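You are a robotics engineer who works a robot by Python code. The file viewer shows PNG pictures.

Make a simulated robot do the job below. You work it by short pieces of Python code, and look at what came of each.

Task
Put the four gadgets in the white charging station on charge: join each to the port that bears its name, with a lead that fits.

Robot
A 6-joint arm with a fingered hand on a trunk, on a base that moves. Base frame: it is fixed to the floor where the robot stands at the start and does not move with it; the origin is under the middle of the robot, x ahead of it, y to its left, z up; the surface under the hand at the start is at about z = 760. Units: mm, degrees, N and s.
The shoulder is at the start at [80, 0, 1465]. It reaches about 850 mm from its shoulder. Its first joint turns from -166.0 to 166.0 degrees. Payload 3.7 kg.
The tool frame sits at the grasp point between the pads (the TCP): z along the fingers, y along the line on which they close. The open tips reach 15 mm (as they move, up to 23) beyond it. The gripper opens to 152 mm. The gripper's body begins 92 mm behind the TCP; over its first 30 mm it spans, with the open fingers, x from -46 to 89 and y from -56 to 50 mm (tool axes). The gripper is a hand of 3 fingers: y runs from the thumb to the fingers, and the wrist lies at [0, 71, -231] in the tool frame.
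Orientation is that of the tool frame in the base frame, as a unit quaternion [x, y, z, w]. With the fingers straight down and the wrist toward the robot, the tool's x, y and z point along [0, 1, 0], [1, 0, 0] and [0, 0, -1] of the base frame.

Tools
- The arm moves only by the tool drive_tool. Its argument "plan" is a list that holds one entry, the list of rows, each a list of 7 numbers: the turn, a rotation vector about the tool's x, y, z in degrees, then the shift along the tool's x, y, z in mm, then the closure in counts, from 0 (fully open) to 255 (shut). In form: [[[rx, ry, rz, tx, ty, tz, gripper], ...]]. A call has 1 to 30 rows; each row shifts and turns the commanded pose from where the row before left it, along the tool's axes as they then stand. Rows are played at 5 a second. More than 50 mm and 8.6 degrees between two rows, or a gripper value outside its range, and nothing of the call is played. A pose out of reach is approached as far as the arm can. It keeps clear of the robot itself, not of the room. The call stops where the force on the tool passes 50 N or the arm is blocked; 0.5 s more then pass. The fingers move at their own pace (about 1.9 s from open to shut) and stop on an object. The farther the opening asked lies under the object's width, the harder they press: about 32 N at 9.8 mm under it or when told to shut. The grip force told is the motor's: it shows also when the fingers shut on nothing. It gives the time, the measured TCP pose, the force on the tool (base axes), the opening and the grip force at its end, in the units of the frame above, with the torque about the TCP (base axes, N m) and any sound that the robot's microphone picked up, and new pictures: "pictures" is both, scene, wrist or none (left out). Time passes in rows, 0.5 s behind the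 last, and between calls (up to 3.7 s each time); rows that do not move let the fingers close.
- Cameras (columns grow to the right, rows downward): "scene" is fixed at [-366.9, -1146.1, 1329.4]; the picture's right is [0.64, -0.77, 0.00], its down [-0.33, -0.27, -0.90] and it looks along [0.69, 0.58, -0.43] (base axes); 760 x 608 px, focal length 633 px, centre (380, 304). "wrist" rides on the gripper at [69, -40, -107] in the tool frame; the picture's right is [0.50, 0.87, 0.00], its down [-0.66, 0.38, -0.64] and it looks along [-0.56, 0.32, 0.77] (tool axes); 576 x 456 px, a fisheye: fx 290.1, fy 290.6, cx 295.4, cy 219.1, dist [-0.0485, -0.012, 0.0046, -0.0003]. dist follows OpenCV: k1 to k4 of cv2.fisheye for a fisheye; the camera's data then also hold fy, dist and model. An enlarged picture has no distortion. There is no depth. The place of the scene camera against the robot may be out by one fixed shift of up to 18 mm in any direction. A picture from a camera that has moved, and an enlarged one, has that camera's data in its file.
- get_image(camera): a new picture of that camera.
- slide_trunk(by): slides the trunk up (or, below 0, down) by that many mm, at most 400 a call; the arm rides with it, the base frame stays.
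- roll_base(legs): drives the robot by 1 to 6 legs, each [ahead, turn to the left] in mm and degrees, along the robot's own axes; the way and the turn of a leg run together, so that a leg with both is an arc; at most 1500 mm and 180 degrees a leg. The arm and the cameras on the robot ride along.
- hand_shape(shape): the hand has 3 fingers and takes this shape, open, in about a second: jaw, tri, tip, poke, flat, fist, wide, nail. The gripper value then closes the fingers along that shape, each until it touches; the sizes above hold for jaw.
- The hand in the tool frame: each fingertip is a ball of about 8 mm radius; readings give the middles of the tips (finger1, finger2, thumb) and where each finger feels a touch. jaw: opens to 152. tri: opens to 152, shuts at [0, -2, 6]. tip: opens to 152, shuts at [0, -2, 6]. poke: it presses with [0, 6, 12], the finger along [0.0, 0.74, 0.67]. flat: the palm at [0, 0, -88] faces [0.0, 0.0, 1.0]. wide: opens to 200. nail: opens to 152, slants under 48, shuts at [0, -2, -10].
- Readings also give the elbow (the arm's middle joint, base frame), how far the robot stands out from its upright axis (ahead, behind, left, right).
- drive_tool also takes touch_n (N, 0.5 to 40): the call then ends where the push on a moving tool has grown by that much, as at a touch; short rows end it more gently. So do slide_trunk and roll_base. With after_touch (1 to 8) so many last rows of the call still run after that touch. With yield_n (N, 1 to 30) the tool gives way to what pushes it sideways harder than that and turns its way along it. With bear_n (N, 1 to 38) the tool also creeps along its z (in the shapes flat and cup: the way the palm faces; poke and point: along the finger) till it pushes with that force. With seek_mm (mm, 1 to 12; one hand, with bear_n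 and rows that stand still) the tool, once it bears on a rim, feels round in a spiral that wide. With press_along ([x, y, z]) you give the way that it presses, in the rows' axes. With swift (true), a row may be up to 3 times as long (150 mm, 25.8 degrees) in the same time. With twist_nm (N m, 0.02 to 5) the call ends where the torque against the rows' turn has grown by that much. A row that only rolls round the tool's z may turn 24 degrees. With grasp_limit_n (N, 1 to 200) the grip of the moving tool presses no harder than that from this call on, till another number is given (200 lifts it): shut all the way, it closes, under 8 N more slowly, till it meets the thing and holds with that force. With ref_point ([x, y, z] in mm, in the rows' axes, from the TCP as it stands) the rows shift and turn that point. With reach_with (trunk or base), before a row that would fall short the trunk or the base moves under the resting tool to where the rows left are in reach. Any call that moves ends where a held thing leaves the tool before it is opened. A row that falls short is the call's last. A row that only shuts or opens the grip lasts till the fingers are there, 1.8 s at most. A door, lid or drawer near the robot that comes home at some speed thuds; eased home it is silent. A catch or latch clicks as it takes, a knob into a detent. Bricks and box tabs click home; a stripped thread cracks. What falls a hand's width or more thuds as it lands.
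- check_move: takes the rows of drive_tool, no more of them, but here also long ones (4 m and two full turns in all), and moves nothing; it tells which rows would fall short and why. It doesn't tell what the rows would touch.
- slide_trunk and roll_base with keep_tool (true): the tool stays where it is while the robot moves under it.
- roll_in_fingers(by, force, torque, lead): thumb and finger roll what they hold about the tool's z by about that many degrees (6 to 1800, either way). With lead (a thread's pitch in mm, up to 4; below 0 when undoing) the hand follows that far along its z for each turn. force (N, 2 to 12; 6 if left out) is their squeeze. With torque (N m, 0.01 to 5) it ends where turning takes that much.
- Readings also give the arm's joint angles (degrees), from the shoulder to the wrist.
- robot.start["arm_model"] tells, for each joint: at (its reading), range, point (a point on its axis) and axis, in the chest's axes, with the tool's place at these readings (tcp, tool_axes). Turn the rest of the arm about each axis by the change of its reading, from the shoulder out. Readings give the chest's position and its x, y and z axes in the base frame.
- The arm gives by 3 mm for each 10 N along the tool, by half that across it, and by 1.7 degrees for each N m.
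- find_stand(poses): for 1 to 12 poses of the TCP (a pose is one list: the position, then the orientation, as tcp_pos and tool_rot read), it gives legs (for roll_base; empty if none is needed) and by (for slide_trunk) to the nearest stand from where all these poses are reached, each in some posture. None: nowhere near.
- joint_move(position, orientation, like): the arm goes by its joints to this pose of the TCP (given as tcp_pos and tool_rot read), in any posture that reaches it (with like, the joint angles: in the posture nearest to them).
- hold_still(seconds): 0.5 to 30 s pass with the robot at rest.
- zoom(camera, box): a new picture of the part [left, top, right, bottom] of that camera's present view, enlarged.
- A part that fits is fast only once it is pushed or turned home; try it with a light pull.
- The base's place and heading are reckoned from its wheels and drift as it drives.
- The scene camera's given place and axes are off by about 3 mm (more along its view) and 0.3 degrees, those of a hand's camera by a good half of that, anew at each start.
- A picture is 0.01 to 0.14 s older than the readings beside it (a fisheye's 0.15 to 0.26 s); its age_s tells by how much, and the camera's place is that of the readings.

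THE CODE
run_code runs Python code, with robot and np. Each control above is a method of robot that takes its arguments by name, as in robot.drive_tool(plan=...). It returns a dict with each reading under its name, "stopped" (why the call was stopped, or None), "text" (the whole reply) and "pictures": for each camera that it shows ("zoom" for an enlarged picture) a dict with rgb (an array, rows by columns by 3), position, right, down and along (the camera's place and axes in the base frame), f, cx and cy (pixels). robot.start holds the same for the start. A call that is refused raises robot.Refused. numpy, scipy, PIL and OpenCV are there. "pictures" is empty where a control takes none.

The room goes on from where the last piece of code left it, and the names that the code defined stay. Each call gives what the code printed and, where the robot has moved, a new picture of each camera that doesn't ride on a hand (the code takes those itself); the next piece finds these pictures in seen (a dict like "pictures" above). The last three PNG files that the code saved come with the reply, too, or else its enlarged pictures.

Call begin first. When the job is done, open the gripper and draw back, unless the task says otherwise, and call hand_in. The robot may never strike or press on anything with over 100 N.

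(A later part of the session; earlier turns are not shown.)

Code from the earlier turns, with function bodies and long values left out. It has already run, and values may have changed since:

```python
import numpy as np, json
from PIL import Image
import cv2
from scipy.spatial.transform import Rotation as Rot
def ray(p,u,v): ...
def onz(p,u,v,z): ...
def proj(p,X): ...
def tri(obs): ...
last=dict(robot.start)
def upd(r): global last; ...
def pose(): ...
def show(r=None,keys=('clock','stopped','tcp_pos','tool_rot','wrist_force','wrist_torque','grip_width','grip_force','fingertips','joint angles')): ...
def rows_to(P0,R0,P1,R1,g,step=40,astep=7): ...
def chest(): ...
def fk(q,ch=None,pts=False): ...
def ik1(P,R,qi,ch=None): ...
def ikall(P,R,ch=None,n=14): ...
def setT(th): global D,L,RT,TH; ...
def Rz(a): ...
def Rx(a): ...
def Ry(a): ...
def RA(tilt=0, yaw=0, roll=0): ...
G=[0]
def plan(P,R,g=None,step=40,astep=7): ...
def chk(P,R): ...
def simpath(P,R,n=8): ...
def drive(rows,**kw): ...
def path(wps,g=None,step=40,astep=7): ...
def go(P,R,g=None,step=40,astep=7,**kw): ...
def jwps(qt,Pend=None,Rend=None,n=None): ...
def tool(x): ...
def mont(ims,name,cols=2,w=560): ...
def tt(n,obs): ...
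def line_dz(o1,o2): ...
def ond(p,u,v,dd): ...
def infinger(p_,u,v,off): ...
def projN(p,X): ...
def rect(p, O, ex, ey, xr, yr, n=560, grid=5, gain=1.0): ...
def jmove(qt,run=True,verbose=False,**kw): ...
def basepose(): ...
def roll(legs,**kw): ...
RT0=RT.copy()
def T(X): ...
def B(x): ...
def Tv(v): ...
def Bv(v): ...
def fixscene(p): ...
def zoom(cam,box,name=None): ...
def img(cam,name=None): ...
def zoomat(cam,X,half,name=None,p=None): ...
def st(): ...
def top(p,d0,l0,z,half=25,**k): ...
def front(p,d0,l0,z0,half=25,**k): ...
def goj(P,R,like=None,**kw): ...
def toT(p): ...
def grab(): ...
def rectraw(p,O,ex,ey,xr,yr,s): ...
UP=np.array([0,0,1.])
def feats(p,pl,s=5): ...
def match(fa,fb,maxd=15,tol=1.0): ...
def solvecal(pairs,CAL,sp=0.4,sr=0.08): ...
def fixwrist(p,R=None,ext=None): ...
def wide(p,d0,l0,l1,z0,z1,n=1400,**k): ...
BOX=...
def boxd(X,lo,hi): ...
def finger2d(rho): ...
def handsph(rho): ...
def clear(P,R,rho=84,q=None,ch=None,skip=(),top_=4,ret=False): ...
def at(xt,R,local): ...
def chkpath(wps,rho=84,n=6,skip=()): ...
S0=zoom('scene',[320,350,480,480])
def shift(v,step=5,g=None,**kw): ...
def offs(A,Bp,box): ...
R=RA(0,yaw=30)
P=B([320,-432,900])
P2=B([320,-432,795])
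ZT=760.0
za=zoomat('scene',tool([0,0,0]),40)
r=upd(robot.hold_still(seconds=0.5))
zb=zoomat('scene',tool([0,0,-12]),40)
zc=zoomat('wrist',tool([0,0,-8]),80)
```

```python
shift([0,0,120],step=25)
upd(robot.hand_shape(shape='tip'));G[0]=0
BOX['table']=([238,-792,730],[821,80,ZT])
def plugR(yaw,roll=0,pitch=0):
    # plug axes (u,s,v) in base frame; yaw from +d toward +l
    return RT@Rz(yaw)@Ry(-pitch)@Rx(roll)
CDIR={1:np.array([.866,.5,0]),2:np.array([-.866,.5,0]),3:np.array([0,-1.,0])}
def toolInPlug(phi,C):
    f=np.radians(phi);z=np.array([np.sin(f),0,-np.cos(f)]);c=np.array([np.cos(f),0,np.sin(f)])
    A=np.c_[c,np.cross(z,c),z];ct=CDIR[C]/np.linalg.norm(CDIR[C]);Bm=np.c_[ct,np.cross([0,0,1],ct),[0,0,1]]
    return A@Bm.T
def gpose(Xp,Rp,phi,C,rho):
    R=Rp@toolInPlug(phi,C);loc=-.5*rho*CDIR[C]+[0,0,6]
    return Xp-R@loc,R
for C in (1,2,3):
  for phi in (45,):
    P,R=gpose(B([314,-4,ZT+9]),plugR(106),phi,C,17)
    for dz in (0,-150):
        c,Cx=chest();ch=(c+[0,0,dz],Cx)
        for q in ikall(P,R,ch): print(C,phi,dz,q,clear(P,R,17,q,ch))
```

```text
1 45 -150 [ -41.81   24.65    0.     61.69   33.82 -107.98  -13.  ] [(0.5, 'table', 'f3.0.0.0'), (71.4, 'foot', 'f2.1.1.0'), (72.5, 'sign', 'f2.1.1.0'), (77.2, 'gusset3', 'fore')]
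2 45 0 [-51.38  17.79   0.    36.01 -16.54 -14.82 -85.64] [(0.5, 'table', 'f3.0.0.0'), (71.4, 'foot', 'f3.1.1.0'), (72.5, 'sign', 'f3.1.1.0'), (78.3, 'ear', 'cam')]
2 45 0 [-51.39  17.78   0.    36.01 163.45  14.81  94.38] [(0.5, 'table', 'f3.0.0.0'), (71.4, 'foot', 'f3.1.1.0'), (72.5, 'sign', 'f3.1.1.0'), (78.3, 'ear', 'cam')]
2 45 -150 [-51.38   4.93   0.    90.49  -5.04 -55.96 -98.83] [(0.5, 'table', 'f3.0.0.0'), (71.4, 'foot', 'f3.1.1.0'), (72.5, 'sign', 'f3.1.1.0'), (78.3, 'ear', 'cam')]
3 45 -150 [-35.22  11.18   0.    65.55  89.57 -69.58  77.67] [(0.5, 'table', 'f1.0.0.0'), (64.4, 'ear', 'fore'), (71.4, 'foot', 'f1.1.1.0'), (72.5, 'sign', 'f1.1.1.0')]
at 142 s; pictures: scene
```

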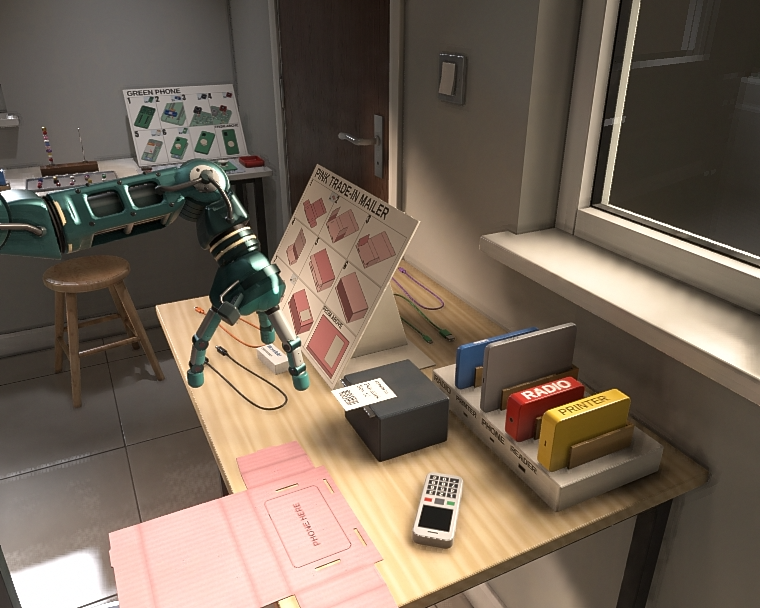

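```python
CAM0=np.array([69.3,-40.2,-107.6])
_zoom=robot.zoom;_img=robot.get_image
def zoom(cam,box,name=None):
    p=robot.zoom(camera=cam,box=[int(round(b)) for b in box])['pictures']['zoom']
    p=fixscene(p) if cam=='scene' else fixwrist(p)
    if name and name!='t': Image.fromarray(p['rgb']).save(name+'.png')
    return p
def img(cam,name=None):
    p=robot.get_image(camera=cam)['pictures'][cam]
    p=fixscene(p) if cam=='scene' else fixwrist(p)
    if name: Image.fromarray(p['rgb']).save(name+'.png')
    return p
def trunk(by,keep=True):
    r=upd(robot.slide_trunk(by=by,keep_tool=keep));print('trunk',r['stopped'],r['chest position'][2]);return r
def settle(t=0.5): return upd(robot.hold_still(seconds=t))
trunk(-80)
R=RA(0,yaw=60);P=B([340,10,880])
print(ikall(P,R));chkpath([(P,R)])
```

```text
trunk None 1385.8
[array([-67.03,  36.45,   0.  ,  56.52, -39.95, -97.18, -86.03])]
worst ((68.6, 'bar', 'f3.0.0.0'), array([ 324.09, -358.31,  878.  ])) ikerr 0.0 q [-67.03  36.45   0.    56.52 -39.95 -97.18 -86.03]
at 144 s; pictures: scene
```

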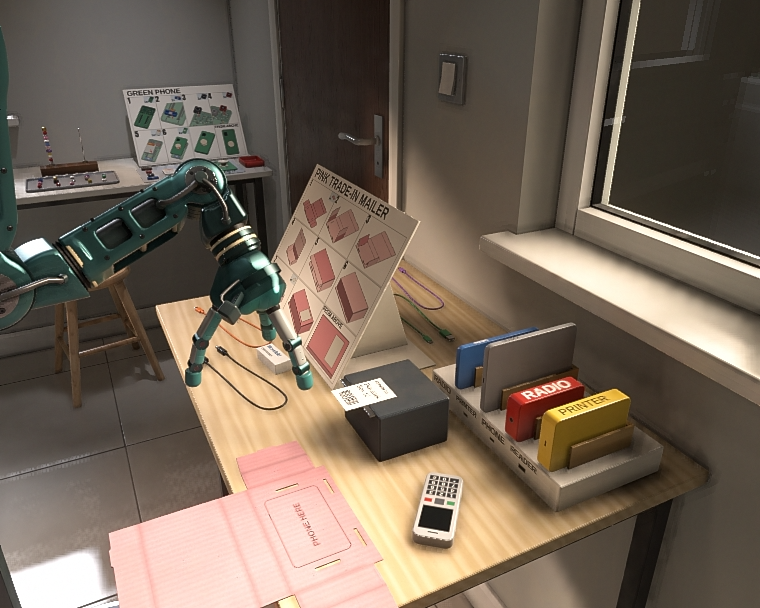

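```python
go(B([330,20,830]),RA(0,yaw=75));settle();st()
W=img('wrist','w');z=zoomat('wrist',B([330,5,763]),70,None,W)
top(z,330,0,766,half=40,n=900).save('m.png')
```

```text
T [330.09  19.94 827.9 ] zdir [ 0.01 -0.   -1.  ] ydir [-0.97  0.26 -0.01] F [-0.09 -0.04 -0.4 ] w 152.0 gf 0.1 q [-68.6, 35.1, 0.0, 47.8, -40.6, -80.9, -89.5]
at 147 s; pictures: scene, w.png, m.png
```

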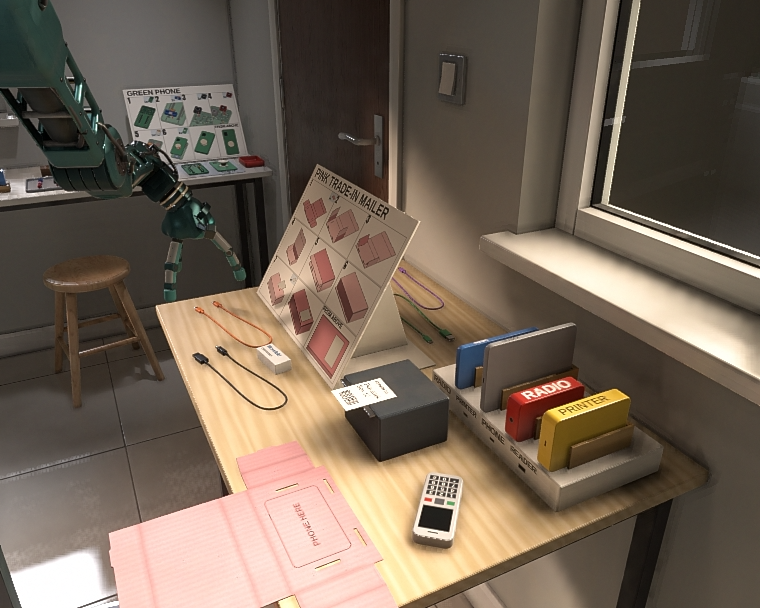

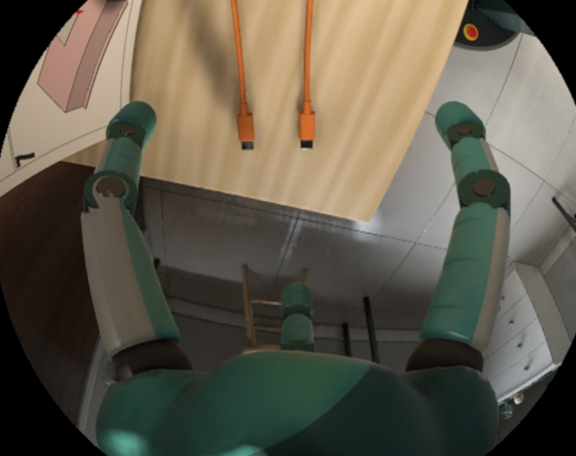

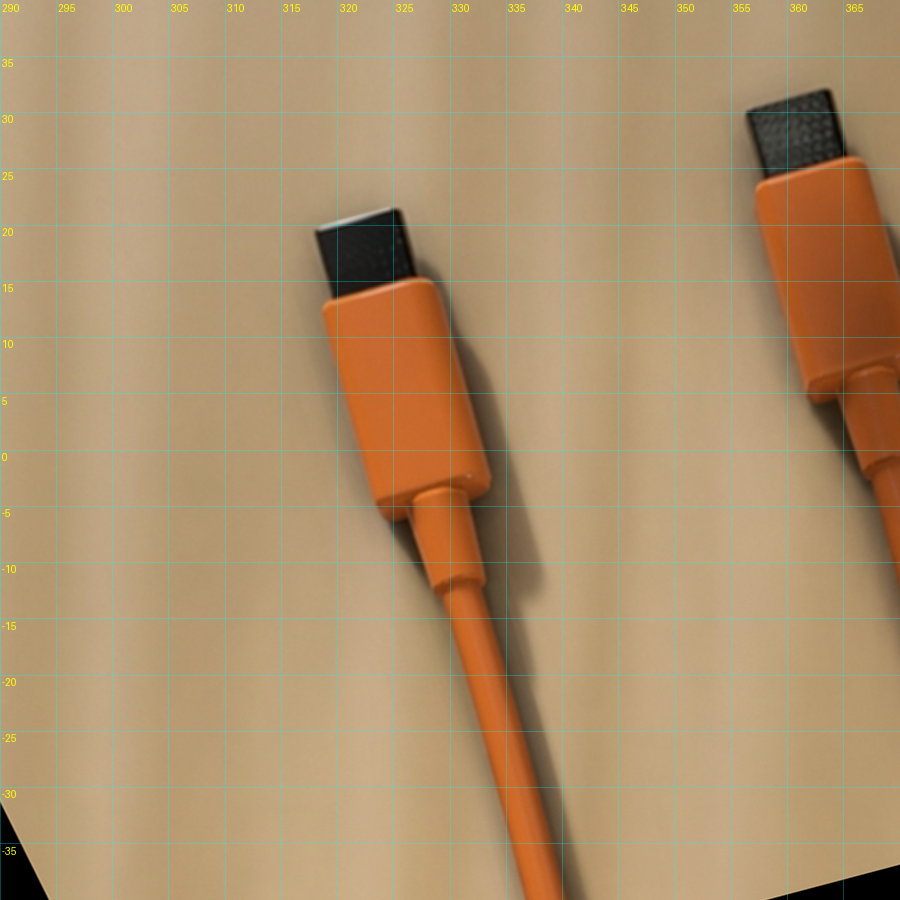

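```python
def fixscene(p):
    p=dict(p);M0=Rz(-1.2);c=np.array([590,-600,0.]);M=RT@M0@RT0.T
    p['position']=B(M0@(RT0.T@np.array(p['position'])-c)+c)
    for k in('right','down','along'): p[k]=M@np.array(p[k])
    return p
Rp=plugR(104.8);Xf=B([323.7,14.2,ZT+3])
Xp=Xf+Rp@[-12,0,5.5]
Pg,Rg=gpose(Xp,Rp,45,2,16.2)
print(chkpath([(Pg+[0,0,60],Rg),(Pg+[0,0,14],Rg)],rho=20))
go(Pg+[0,0,60],Rg,g=216);go(Pg+[0,0,14],Rg,step=15);settle();st();print(T(Pg),last['fingertips'])
W=img('wrist');z=zoomat('wrist',Xp,70,None,W);s=zoomat('scene',Xp,63)
mont([W,z,s,top(z,327,2,766,half=30)],'m')
```

```text
worst ((12.7, 'table', 'f3.0.0.0'), array([326.39,   4.03, 792.47])) ikerr 0.0 q [-50.93   8.74   0.    72.79  -6.92 -42.21 -95.93]
(12.7, np.float64(1.5387165208279826e-11))
T [325.27   5.2  791.1 ] zdir [-0.18  0.69 -0.71] ydir [-0.93  0.12  0.35] F [ 0.72  0.1  -0.7 ] w 21.5 gf 0.0 q [-51.0, 8.8, 0.0, 72.5, -7.1, -42.1, -95.5]
[326.39   4.03 778.47] [[17.1, 9.6, 5.5], [-16.3, 9.9, 5.2], [-0.2, -19.9, 5.7]]
at 151 s; pictures: scene, m.png
```

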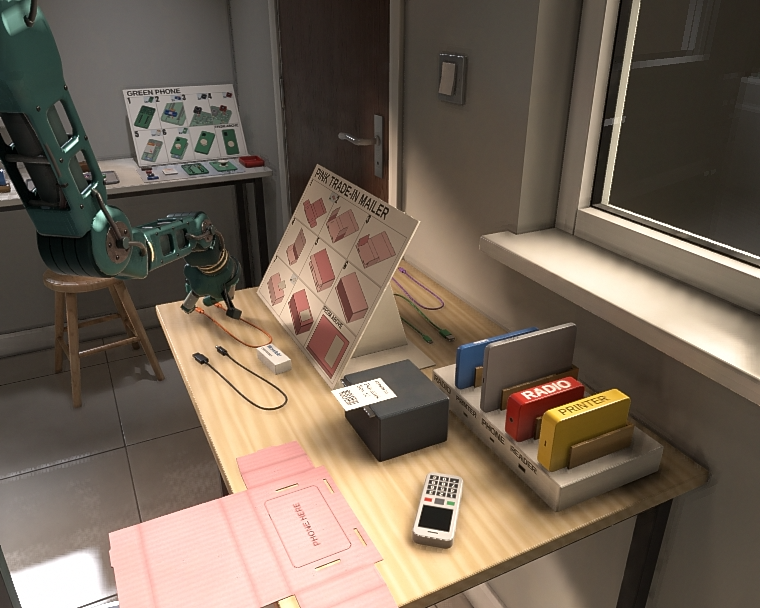

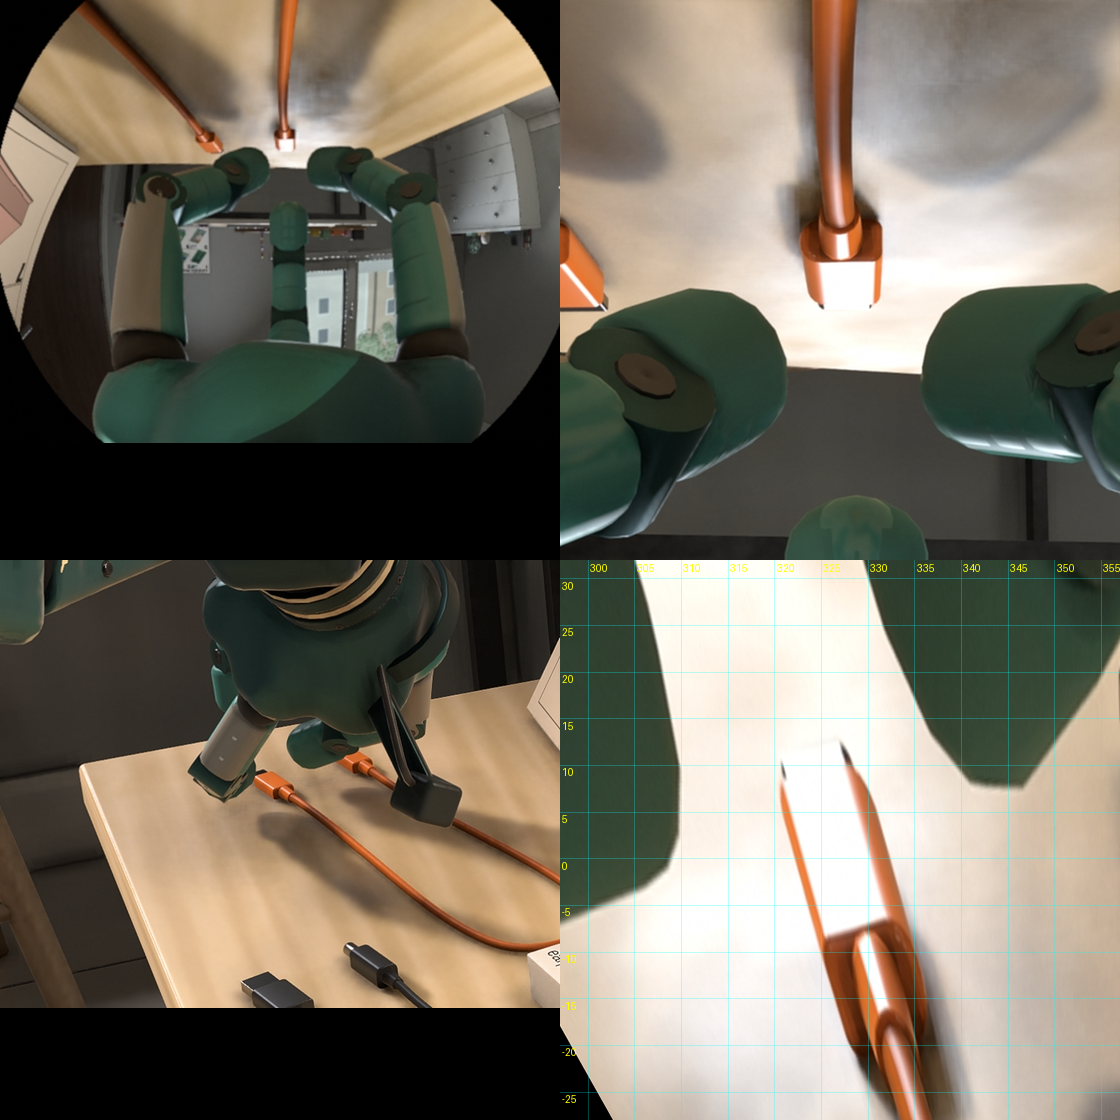

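```python
KEYS=('tcp_pos','mean force','wrist_force','fingertips','touch','grip_width','grip_force')
def sh():
    print('T',T(last['tcp_pos']),'F',Tv(last.get('mean force',last['wrist_force'])),'w',last['grip_width'],'gf',last['grip_force'],'tips',last['fingertips'],'touch',last.get('touch'))
shift([1.6,0.4,0]);G[0]=220
shift([0,0,-20],step=1.5,touch_n=2);settle();sh()
z0=zoomat('wrist',Xp,70)
shift([0,0,-1],step=.5);settle();sh()
G[0]=255;r=drive([[0,0,0,0,0,0,255]]*3,grasp_limit_n=10);settle();sh()
z1=zoomat('wrist',Xp,70);s=zoomat('scene',Xp,63)
mont([z0,z1,s],'m')
```

```text
STOP: stopped in row 10: the force on the tool changed by as much as was asked; the commanded pose now lies on the row's line, as far along as the tool got []
T [326.58   6.44 781.9 ] F [ 0.27 -0.34  1.43] w 20.1 gf 0.1 tips [[17.1, 9.6, 5.5], [-16.3, 9.9, 5.2], [0.1, -17.6, 5.9]] touch [None, None, [4.7, -19.5, 15.8]]
T [326.35   6.23 781.7 ] F [ 0.07 -0.04  2.44] w 21.5 gf 0.1 tips [[17.1, 9.6, 5.5], [-16.3, 9.9, 5.2], [0.5, -18.8, 6.6]] touch [None, None, [5.6, -20.1, 15.5]]
T [326.74   4.11 779.6 ] F [0.16 0.07 0.42] w 0.0 gf 4.1 tips [[8.0, 3.7, 7.4], [-6.6, 3.4, 5.6], [-0.3, -8.9, 5.7]] touch [[5.8, 1.1, 12.3], None, [2.5, -7.1, 11.2]]
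at 158 s; pictures: scene, m.png
```

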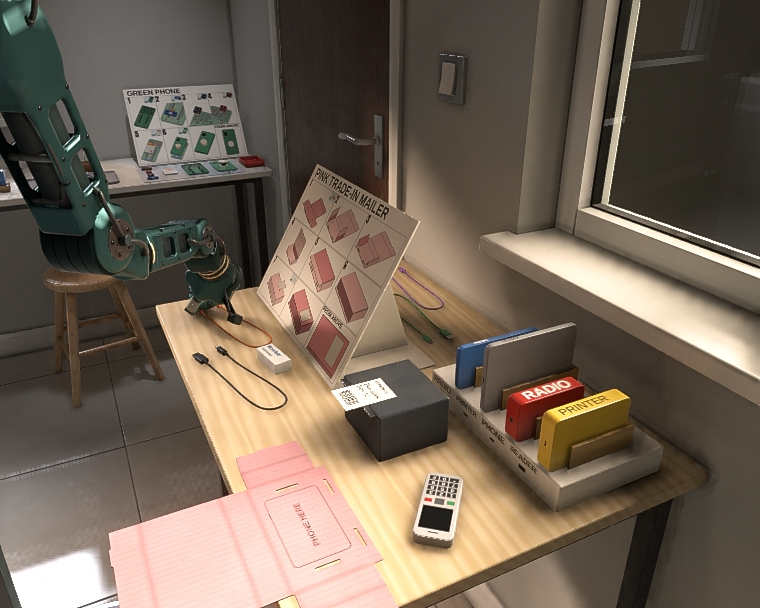

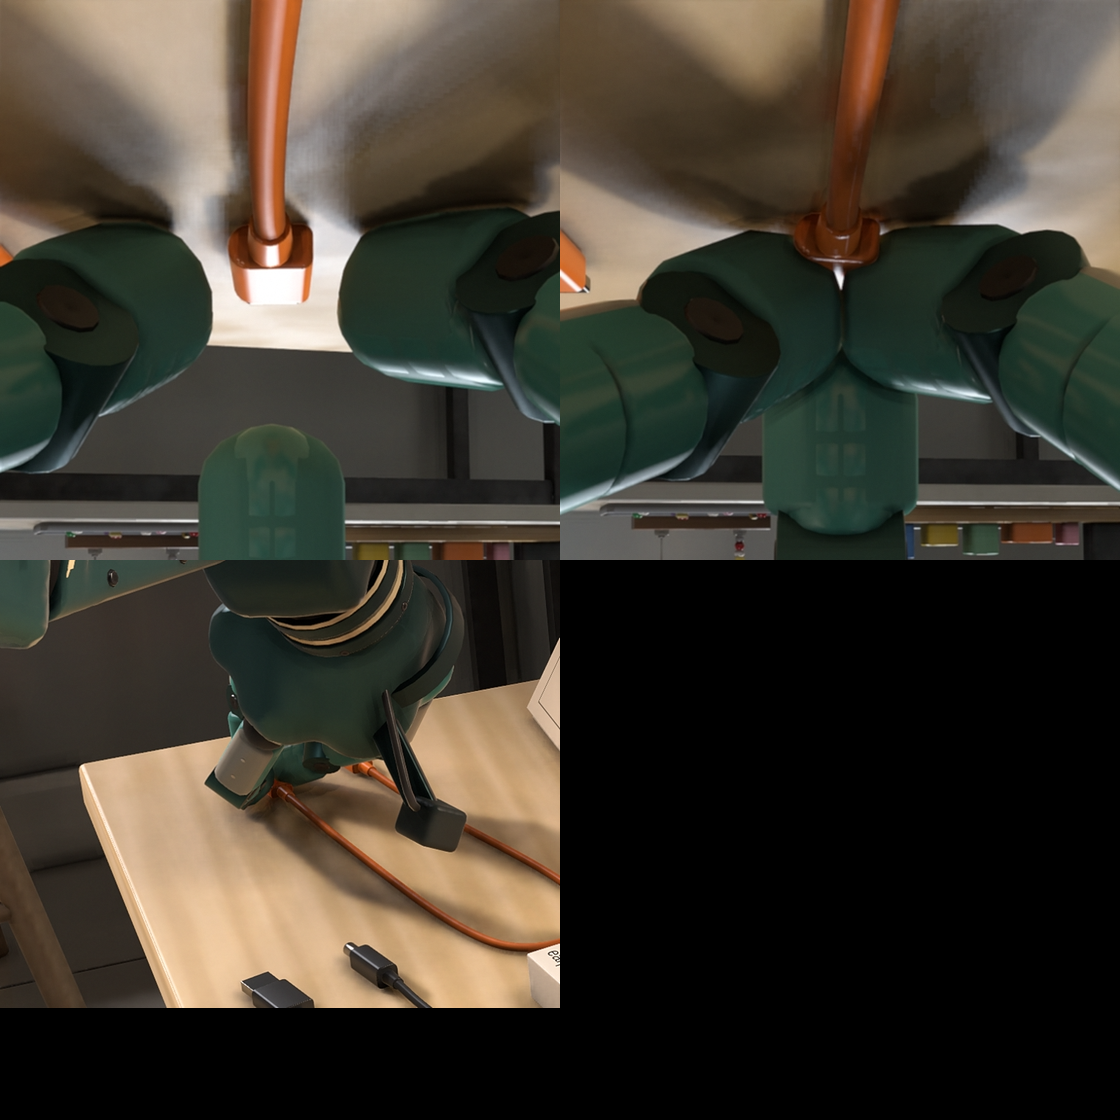

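```python
G[0]=210;drive([[0,0,0,0,0,0,210]]*2);shift([0,0,60],step=15)
def nailR(yaw,K,side):
    # finger K alone on the plug's left (side=+1) or right (-1); z down
    Rp=plugR(yaw);c=Rp[:,1]*side;z=-UP;A=np.c_[c,np.cross(z,c),z];ct=CDIR[K]/np.linalg.norm(CDIR[K])
    return A@np.c_[ct,np.cross([0,0,1],ct),[0,0,1]].T
for K in (1,2,3):
    R=nailR(104.8,K,1);print(K,ikall(B([326,5,760]),R))
go(B([330,20,830]),RA(0,yaw=75),g=0);settle();st()
W=img('wrist');z=zoomat('wrist',B([330,5,763]),70,None,W)
top(z,330,0,766,half=40,n=900).save('m.png')
```

```text
1 []
2 [array([ -57.51,   22.29,    0.  ,   54.69, -163.1 ,   39.41,  -26.13]), array([-57.5 ,  22.3 ,   0.  ,  54.67,  16.91, -39.41, 153.86])]
3 []
T [330.68  19.11 829.1 ] zdir [-0. -0. -1.] ydir [-0.96  0.26  0.  ] F [0.05 0.13 0.1 ] w 150.2 gf 0.1 q [-68.4, 35.4, 0.0, 47.4, -40.2, -80.9, -89.8]
at 163 s; pictures: scene, m.png
```

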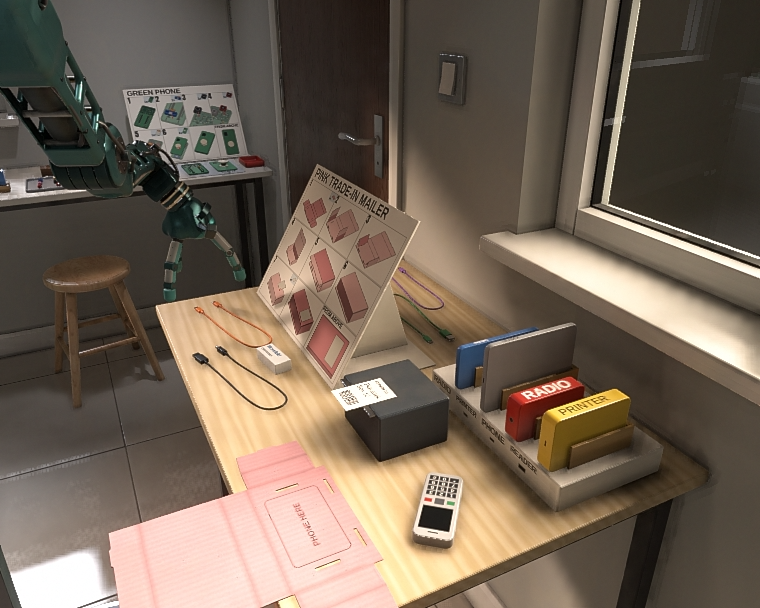

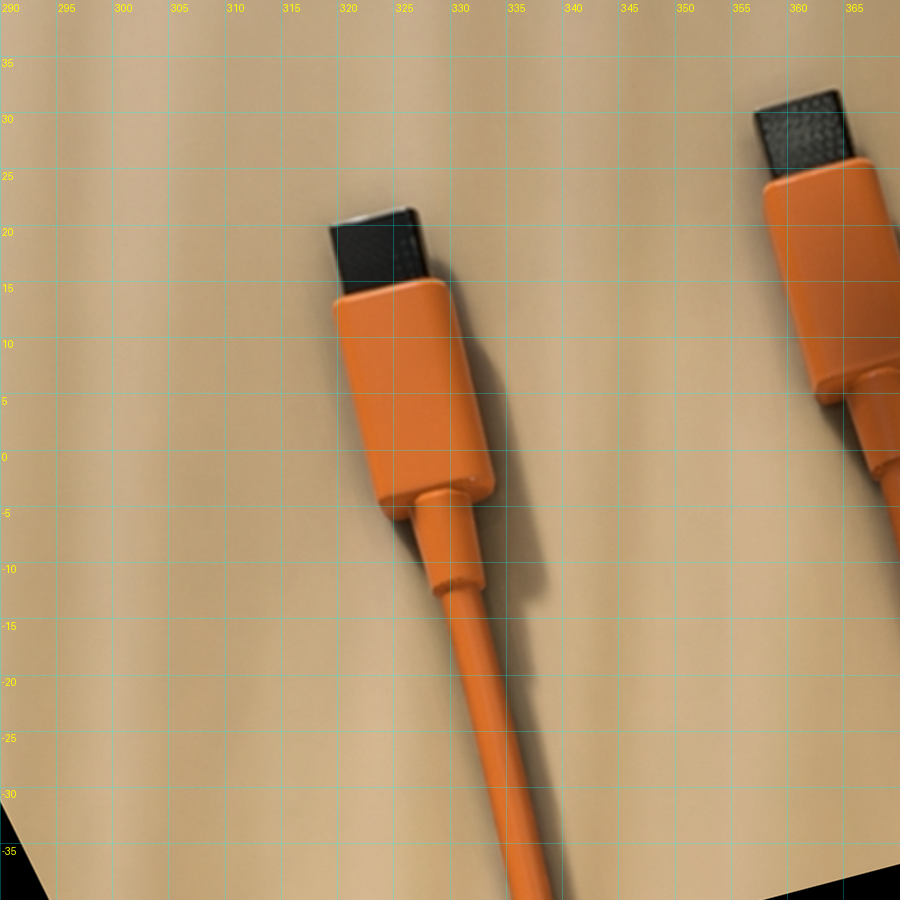

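```python
trunk(-80)
upd(robot.hand_shape(shape='nail'));G[0]=205;drive([[0,0,0,0,0,0,205]]*2)
Rp=plugR(102.5);Xf=B([324.7,14.2,ZT+3]);Xc=Xf+Rp@[-9,0,0]
R=nailR(102.5,1,1);P=Xc-Rp[:,1]*3.5;P[2]=ZT-1.5
chkpath([(P+[0,0,50],R)],rho=25);print(ik1(P,R,last['joint angles']))
go(P+[0,0,50],R);go(P+[0,0,12],R,step=15);settle();st()
shift([0,0,-16],step=1.5,touch_n=3);settle();sh()
z0=zoomat('wrist',Xc,70);s=zoomat('scene',Xc,63)
mont([z0,s],'m')
```

```text
trunk None 1305.4
worst ((34.0, 'table', 'f1.0.0.0'), array([330.06,   6.17, 808.5 ])) ikerr 0.0 q [ -67.22   39.66    0.     52.36  -37.54 -107.56  -71.33]
(array([-67.22,  43.51,   0.  ,  33.55, -35.7 , -95.53, -62.24]), np.float64(1.1415580388012406e-12))
T [331.06   5.48 770.9 ] zdir [-0. -0. -1.] ydir [-0.68  0.73  0.  ] F [ 0.44 -0.24 -0.1 ] w 30.1 gf 0.2 q [-67.1, 42.1, 0.0, 39.2, -36.1, -98.9, -65.1]
STOP: stopped in row 11: the force on the tool changed by as much as was asked; the commanded pose now lies on the row's line, as far along as the tool got []
T [330.74   6.44 757.5 ] F [-0.06  0.11  0.96] w 30.4 gf 0.1 tips [[20.3, 11.8, -10.2], [-20.4, 11.2, -10.2], [-0.3, -23.3, -10.3]] touch [None, [-19.4, 11.7, -1.9], [0.3, -22.7, -2.1]]
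at 175 s; pictures: scene, m.png
```

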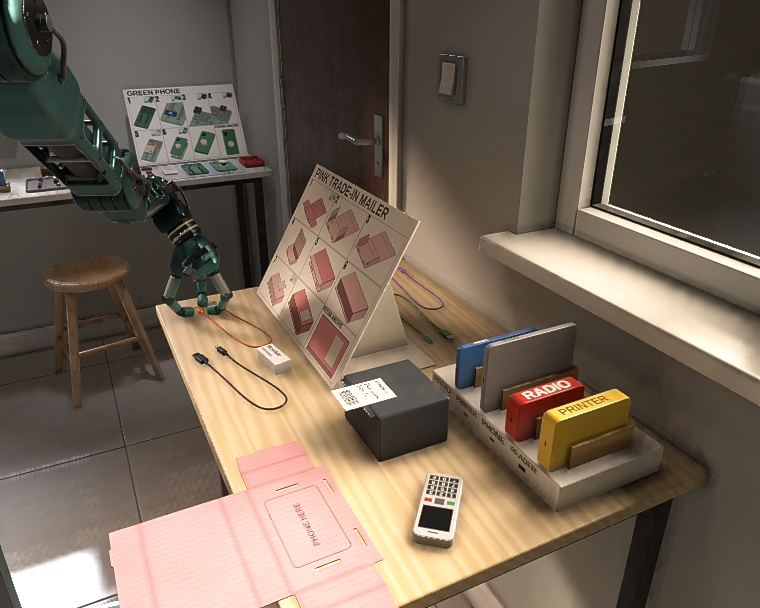

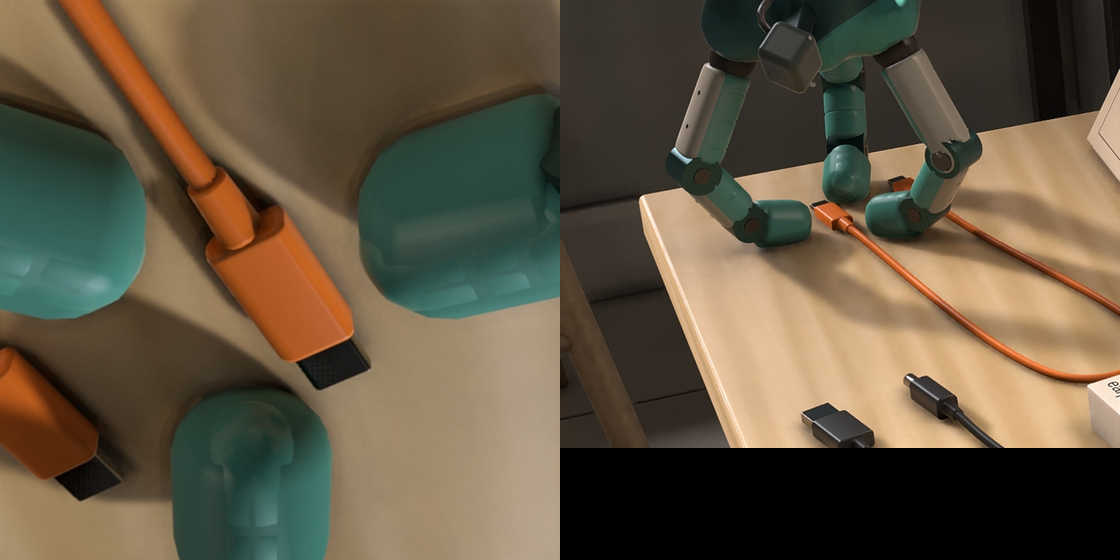

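```python
drive([[0,0,0,0,0,0,205]]*3,bear_n=3);sh()
G[0]=255;drive([[0,0,0,0,0,0,255]]*4,bear_n=3,grasp_limit_n=5);settle();sh()
z0=zoomat('wrist',Xc,70)
shift([0,0,24],step=6);settle();sh()
z1=zoomat('wrist',tool([0,0,-5]),70);s=zoomat('scene',tool([0,0,-5]),63)
mont([z0,z1,s],'m')
```

```text
T [330.65   6.4  757.7 ] F [0.21 0.08 2.12] w 30.2 gf 0.1 tips [[20.3, 11.8, -10.2], [-20.4, 11.2, -10.2], [-0.3, -23.3, -10.3]] touch [None, [-19.5, 11.3, -1.6], None]
T [330.1    6.15 757.7 ] F [0.18 0.48 2.84] w 12.6 gf 5.2 tips [[13.1, 6.7, -10.4], [-10.8, 6.3, -11.2], [0.5, -13.7, -11.2]] touch [[7.2, 6.1, -5.8], [-6.8, 8.6, -5.5], [3.2, -9.2, -7.0]]
T [330.62   5.73 779.3 ] F [-0.07  0.14 -0.48] w 12.4 gf 4.7 tips [[13.1, 6.7, -10.4], [-10.8, 6.3, -11.2], [0.5, -13.7, -11.2]] touch [[8.1, 6.3, -4.5], [-4.6, 8.3, -5.5], [3.3, -8.6, -5.1]]
at 179 s; pictures: scene, m.png
```

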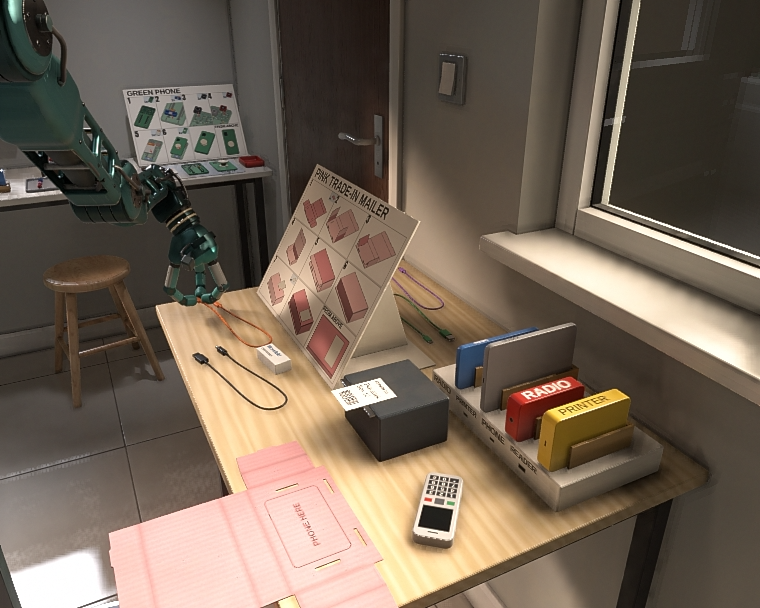

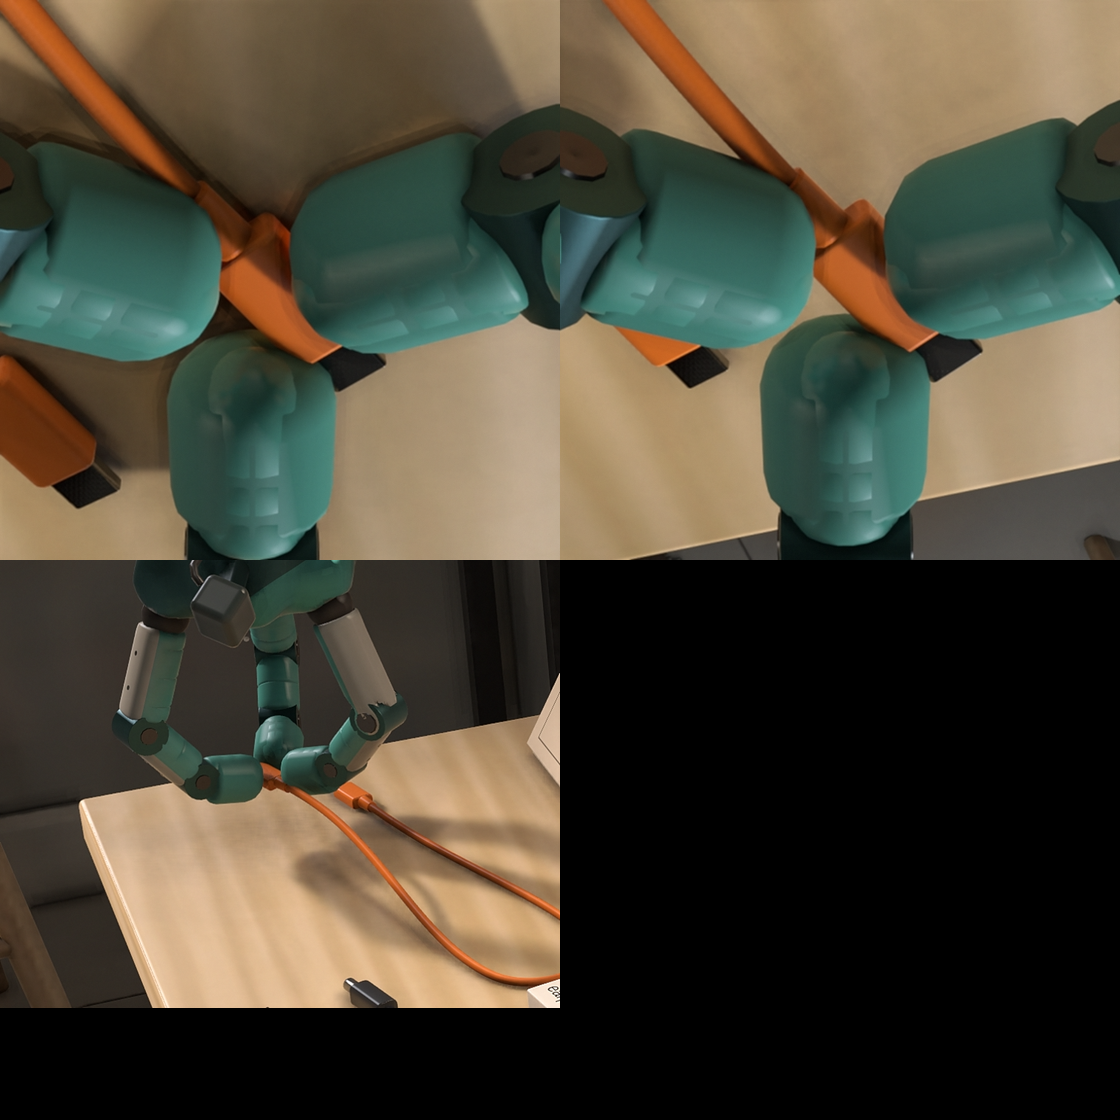

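```python
shift([0,-20,70],step=8);settle(1);sh()
s1=zoom('scene',[140,200,320,344+30])
z1=zoomat('wrist',tool([0,0,-5]),70)
shift([0,-40,70],step=8);settle(1);sh()
s2=zoom('scene',[140,200,320,344+30])
z2=zoomat('wrist',tool([0,0,-5]),70)
mont([s1,z1,s2,z2],'m')
```

```text
STOP: None ['row 10 (row 10: joint 5 at its end (1 is at the shoulder); short by 8.0 mm and 0.0 degrees)']
T [332.38 -11.01 841.5 ] F [ 0.15 -0.03 -0.22] w 12.1 gf 5.1 tips [[13.1, 6.7, -10.4], [-10.8, 6.3, -11.2], [0.5, -13.7, -11.2]] touch [[5.6, 6.8, -4.7], [-3.6, 8.3, -6.0], [3.8, -8.0, -4.6]]
STOP: None ['row 1 (row 1: joint 5 at its end (1 is at the shoulder); short by 7.0 mm and 0.0 degrees)']
T [331.78 -10.4  843.9 ] F [0.01 0.07 0.04] w 11.5 gf 4.8 tips [[13.1, 6.7, -10.4], [-11.1, 5.6, -9.5], [0.5, -13.7, -11.2]] touch [[6.1, 6.6, -4.9], [-4.9, 8.2, -7.5], [2.9, -8.6, -4.6]]
at 184 s; pictures: scene, m.png
```

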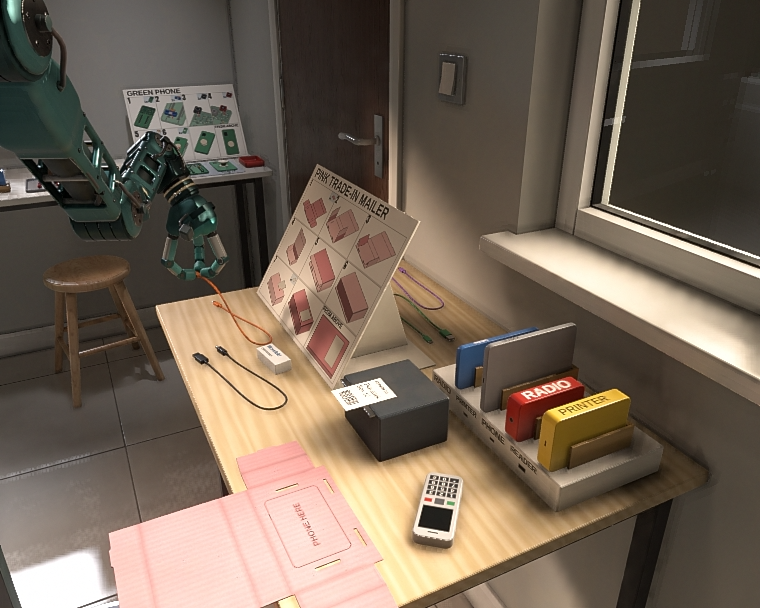

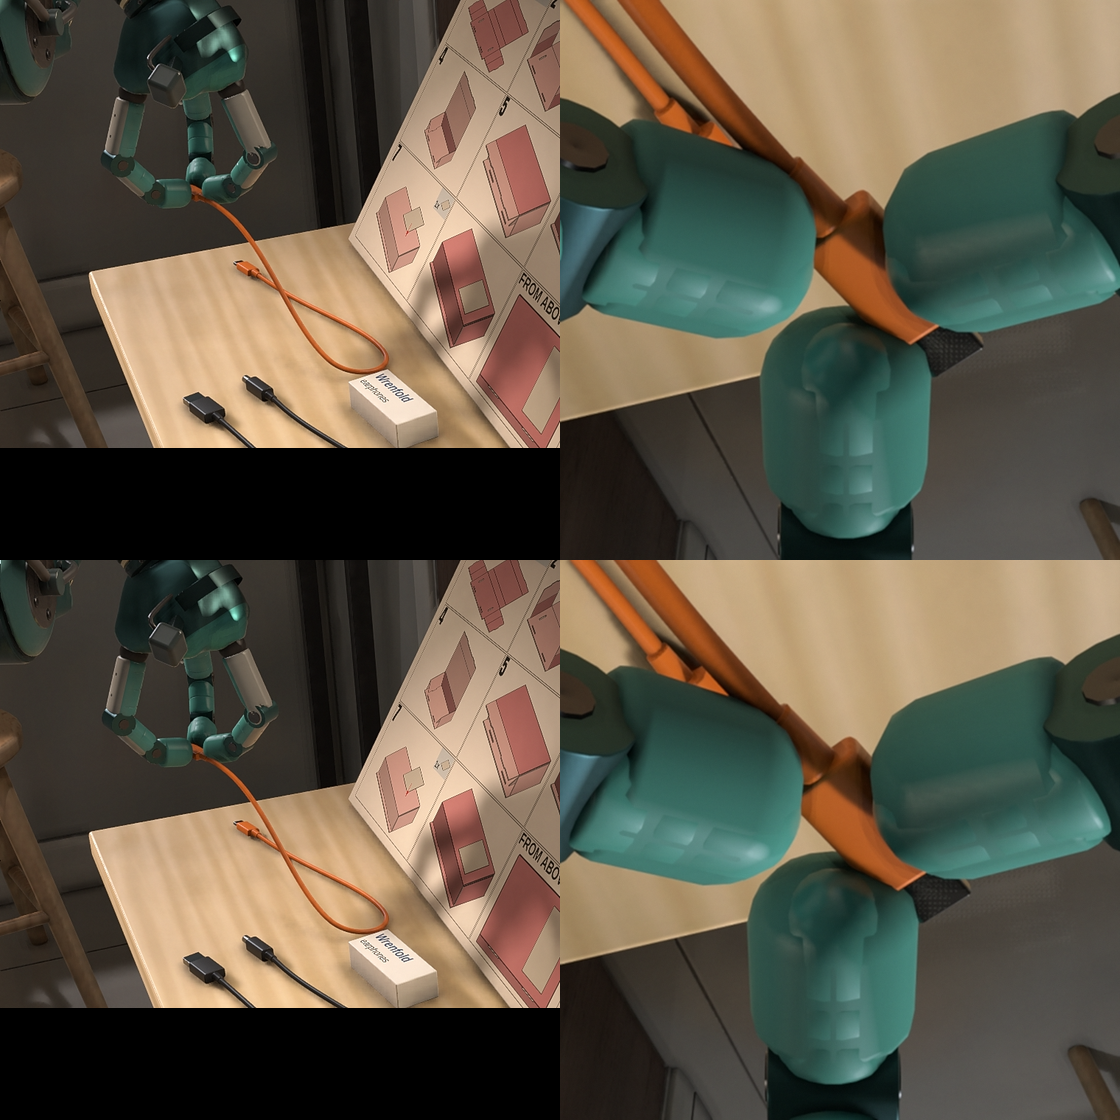

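```python
W=img('wrist','w')
top(W,330,40,ZT,half=110,n=800,grid=20).save('m.png')
Rn=nailR(102.5,1,1)
def rotabout(axisT,deg): return Rot.from_rotvec(Bv(axisT)/np.linalg.norm(axisT)*np.radians(deg)).as_matrix()
for pit in (0,10,15):
    R=Rz(-10)@rotabout(Tv(Rp[:,1]),pit)@Rn;P=B([322,135,755]);print(pit,ik1(P,R,last['joint angles']))
```

```text
0 (array([-71.41,  56.37,   0.  ,  13.48, -29.55, -87.86, -44.19]), np.float64(83.93018974952817))
10 (array([-72.58,  56.9 ,   0.  ,  13.48, -32.28, -93.97, -46.33]), np.float64(113.5645940782806))
15 (array([-73.13,  57.05,   0.  ,  13.49, -33.73, -96.82, -47.56]), np.float64(128.66522894672536))
at 184 s; pictures: w.png, m.png
```

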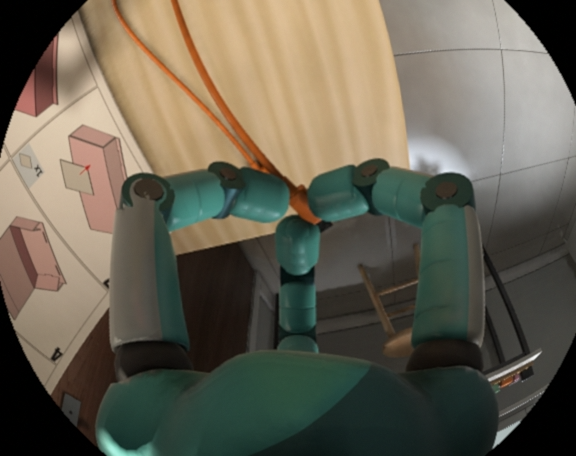

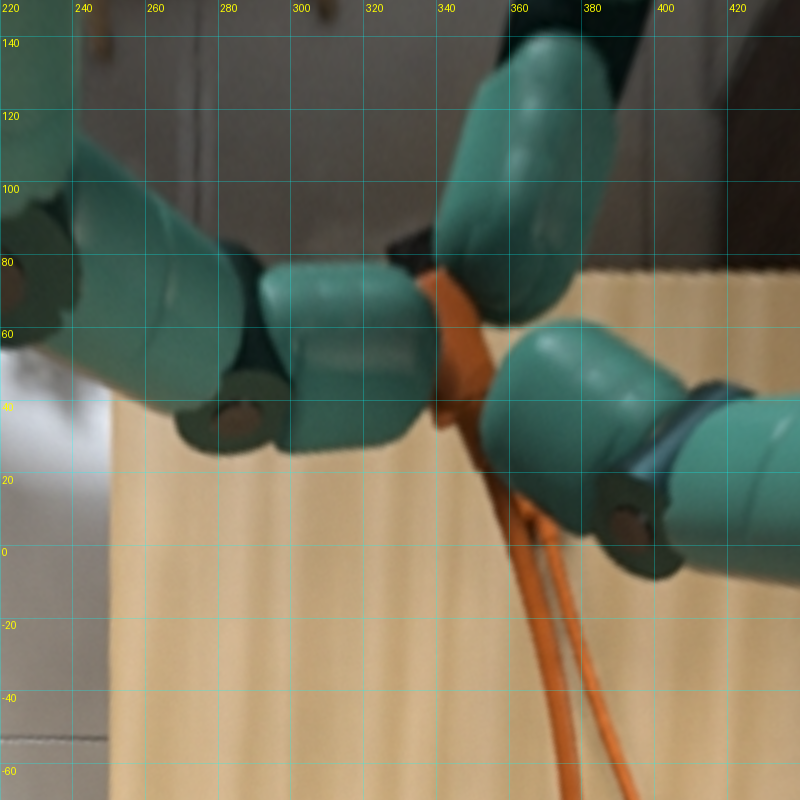

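```python
z0=zoomat('wrist',tool([0,0,-5]),50)
settle(10);sh();z1=zoomat('wrist',tool([0,0,-5]),50)
drive([[0,0,0,0,0,0,255]]*3,grasp_limit_n=12);settle(2);sh();z2=zoomat('wrist',tool([0,0,-5]),50)
settle(10);sh();z3=zoomat('wrist',tool([0,0,-5]),50)
mont([z0,z1,z2,z3],'m')
```

```text
T [331.78 -10.4  843.9 ] F [-0.03 -0.01 -0.01] w 11.5 gf 5.3 tips [[13.1, 6.7, -10.4], [-11.1, 5.6, -9.5], [0.5, -13.7, -11.2]] touch [[6.4, 6.7, -4.7], [-5.5, 7.6, -7.0], [2.4, -8.5, -5.0]]
T [331.78 -10.4  843.9 ] F [-0.03  0.06  0.02] w 10.5 gf 12.2 tips [[13.1, 6.7, -10.4], [-9.7, 6.3, -11.0], [0.3, -13.9, -11.5]] touch [[6.7, 6.1, -4.2], [-3.7, 8.4, -5.6], [3.1, -7.3, -5.0]]
T [331.78 -10.4  843.9 ] F [-0.01  0.03 -0.11] w 10.5 gf 11.9 tips [[13.1, 6.7, -10.4], [-9.7, 6.3, -11.0], [0.3, -13.9, -11.5]] touch [[7.3, 7.2, -5.0], [-3.9, 8.3, -7.4], [4.3, -6.1, -5.2]]
at 207 s; pictures: scene, m.png
```

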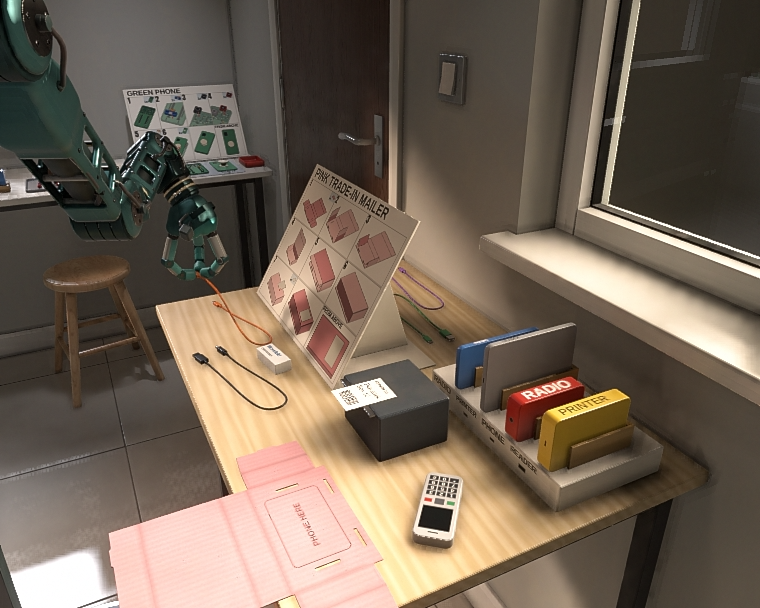

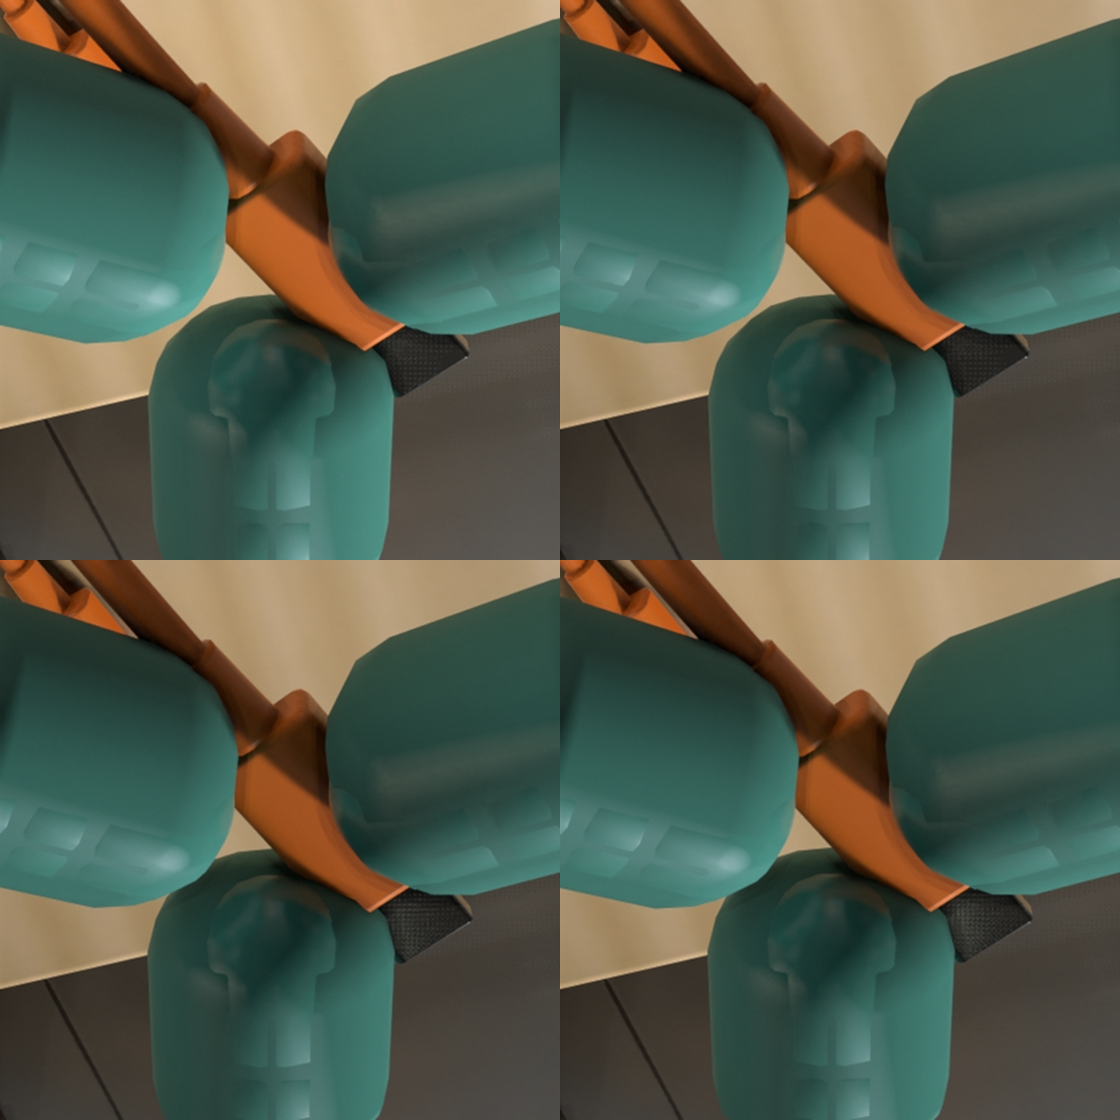

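```python
P=B([338,10,775]);go(P,Rn,step=12);shift([0,0,-22],step=1.5,touch_n=2);sh()
G[0]=205;drive([[0,0,0,0,0,0,205]]*3,grasp_limit_n=5);shift([0,0,70],step=15)
trunk(120)
R=RA(0,yaw=45);P=B([320,-170,850]);chkpath([(P,R)]);go(P,R,g=0);settle();st()
W=img('wrist','w');z=zoomat('wrist',B([305,-185,763]),70,None,W)
top(z,305,-185,769,half=40,n=900).save('m.png')
```

```text
STOP: stopped in row 13: the force on the tool changed by as much as was asked; the commanded pose now lies on the row's line, as far along as the tool got []
T [338.94   8.67 757.8 ] F [-0.49  1.1   0.3 ] w 11.4 gf 11.4 tips [[12.4, 7.8, -11.0], [-9.7, 6.3, -11.0], [0.3, -13.9, -11.5]] touch [[6.8, 6.5, -4.9], [-4.4, 8.4, -7.2], [2.3, -7.3, -4.7]]
trunk None 1377.4
worst ((53.5, 'ear', 'f3.0.0.0'), array([ 320., -170.,  850.])) ikerr 0.0 q [ -57.68    7.59    0.     98.07  -41.86 -110.43  -90.22]
T [ 319.87 -169.28  850.9 ] zdir [-0. -0. -1.] ydir [-0.71  0.71  0.  ] F [ 0.2  -0.46 -1.  ] w 151.6 gf 0.0 q [-57.7, 8.1, 0.0, 98.1, -42.0, -111.1, -90.6]
at 219 s; pictures: scene, w.png, m.png
```

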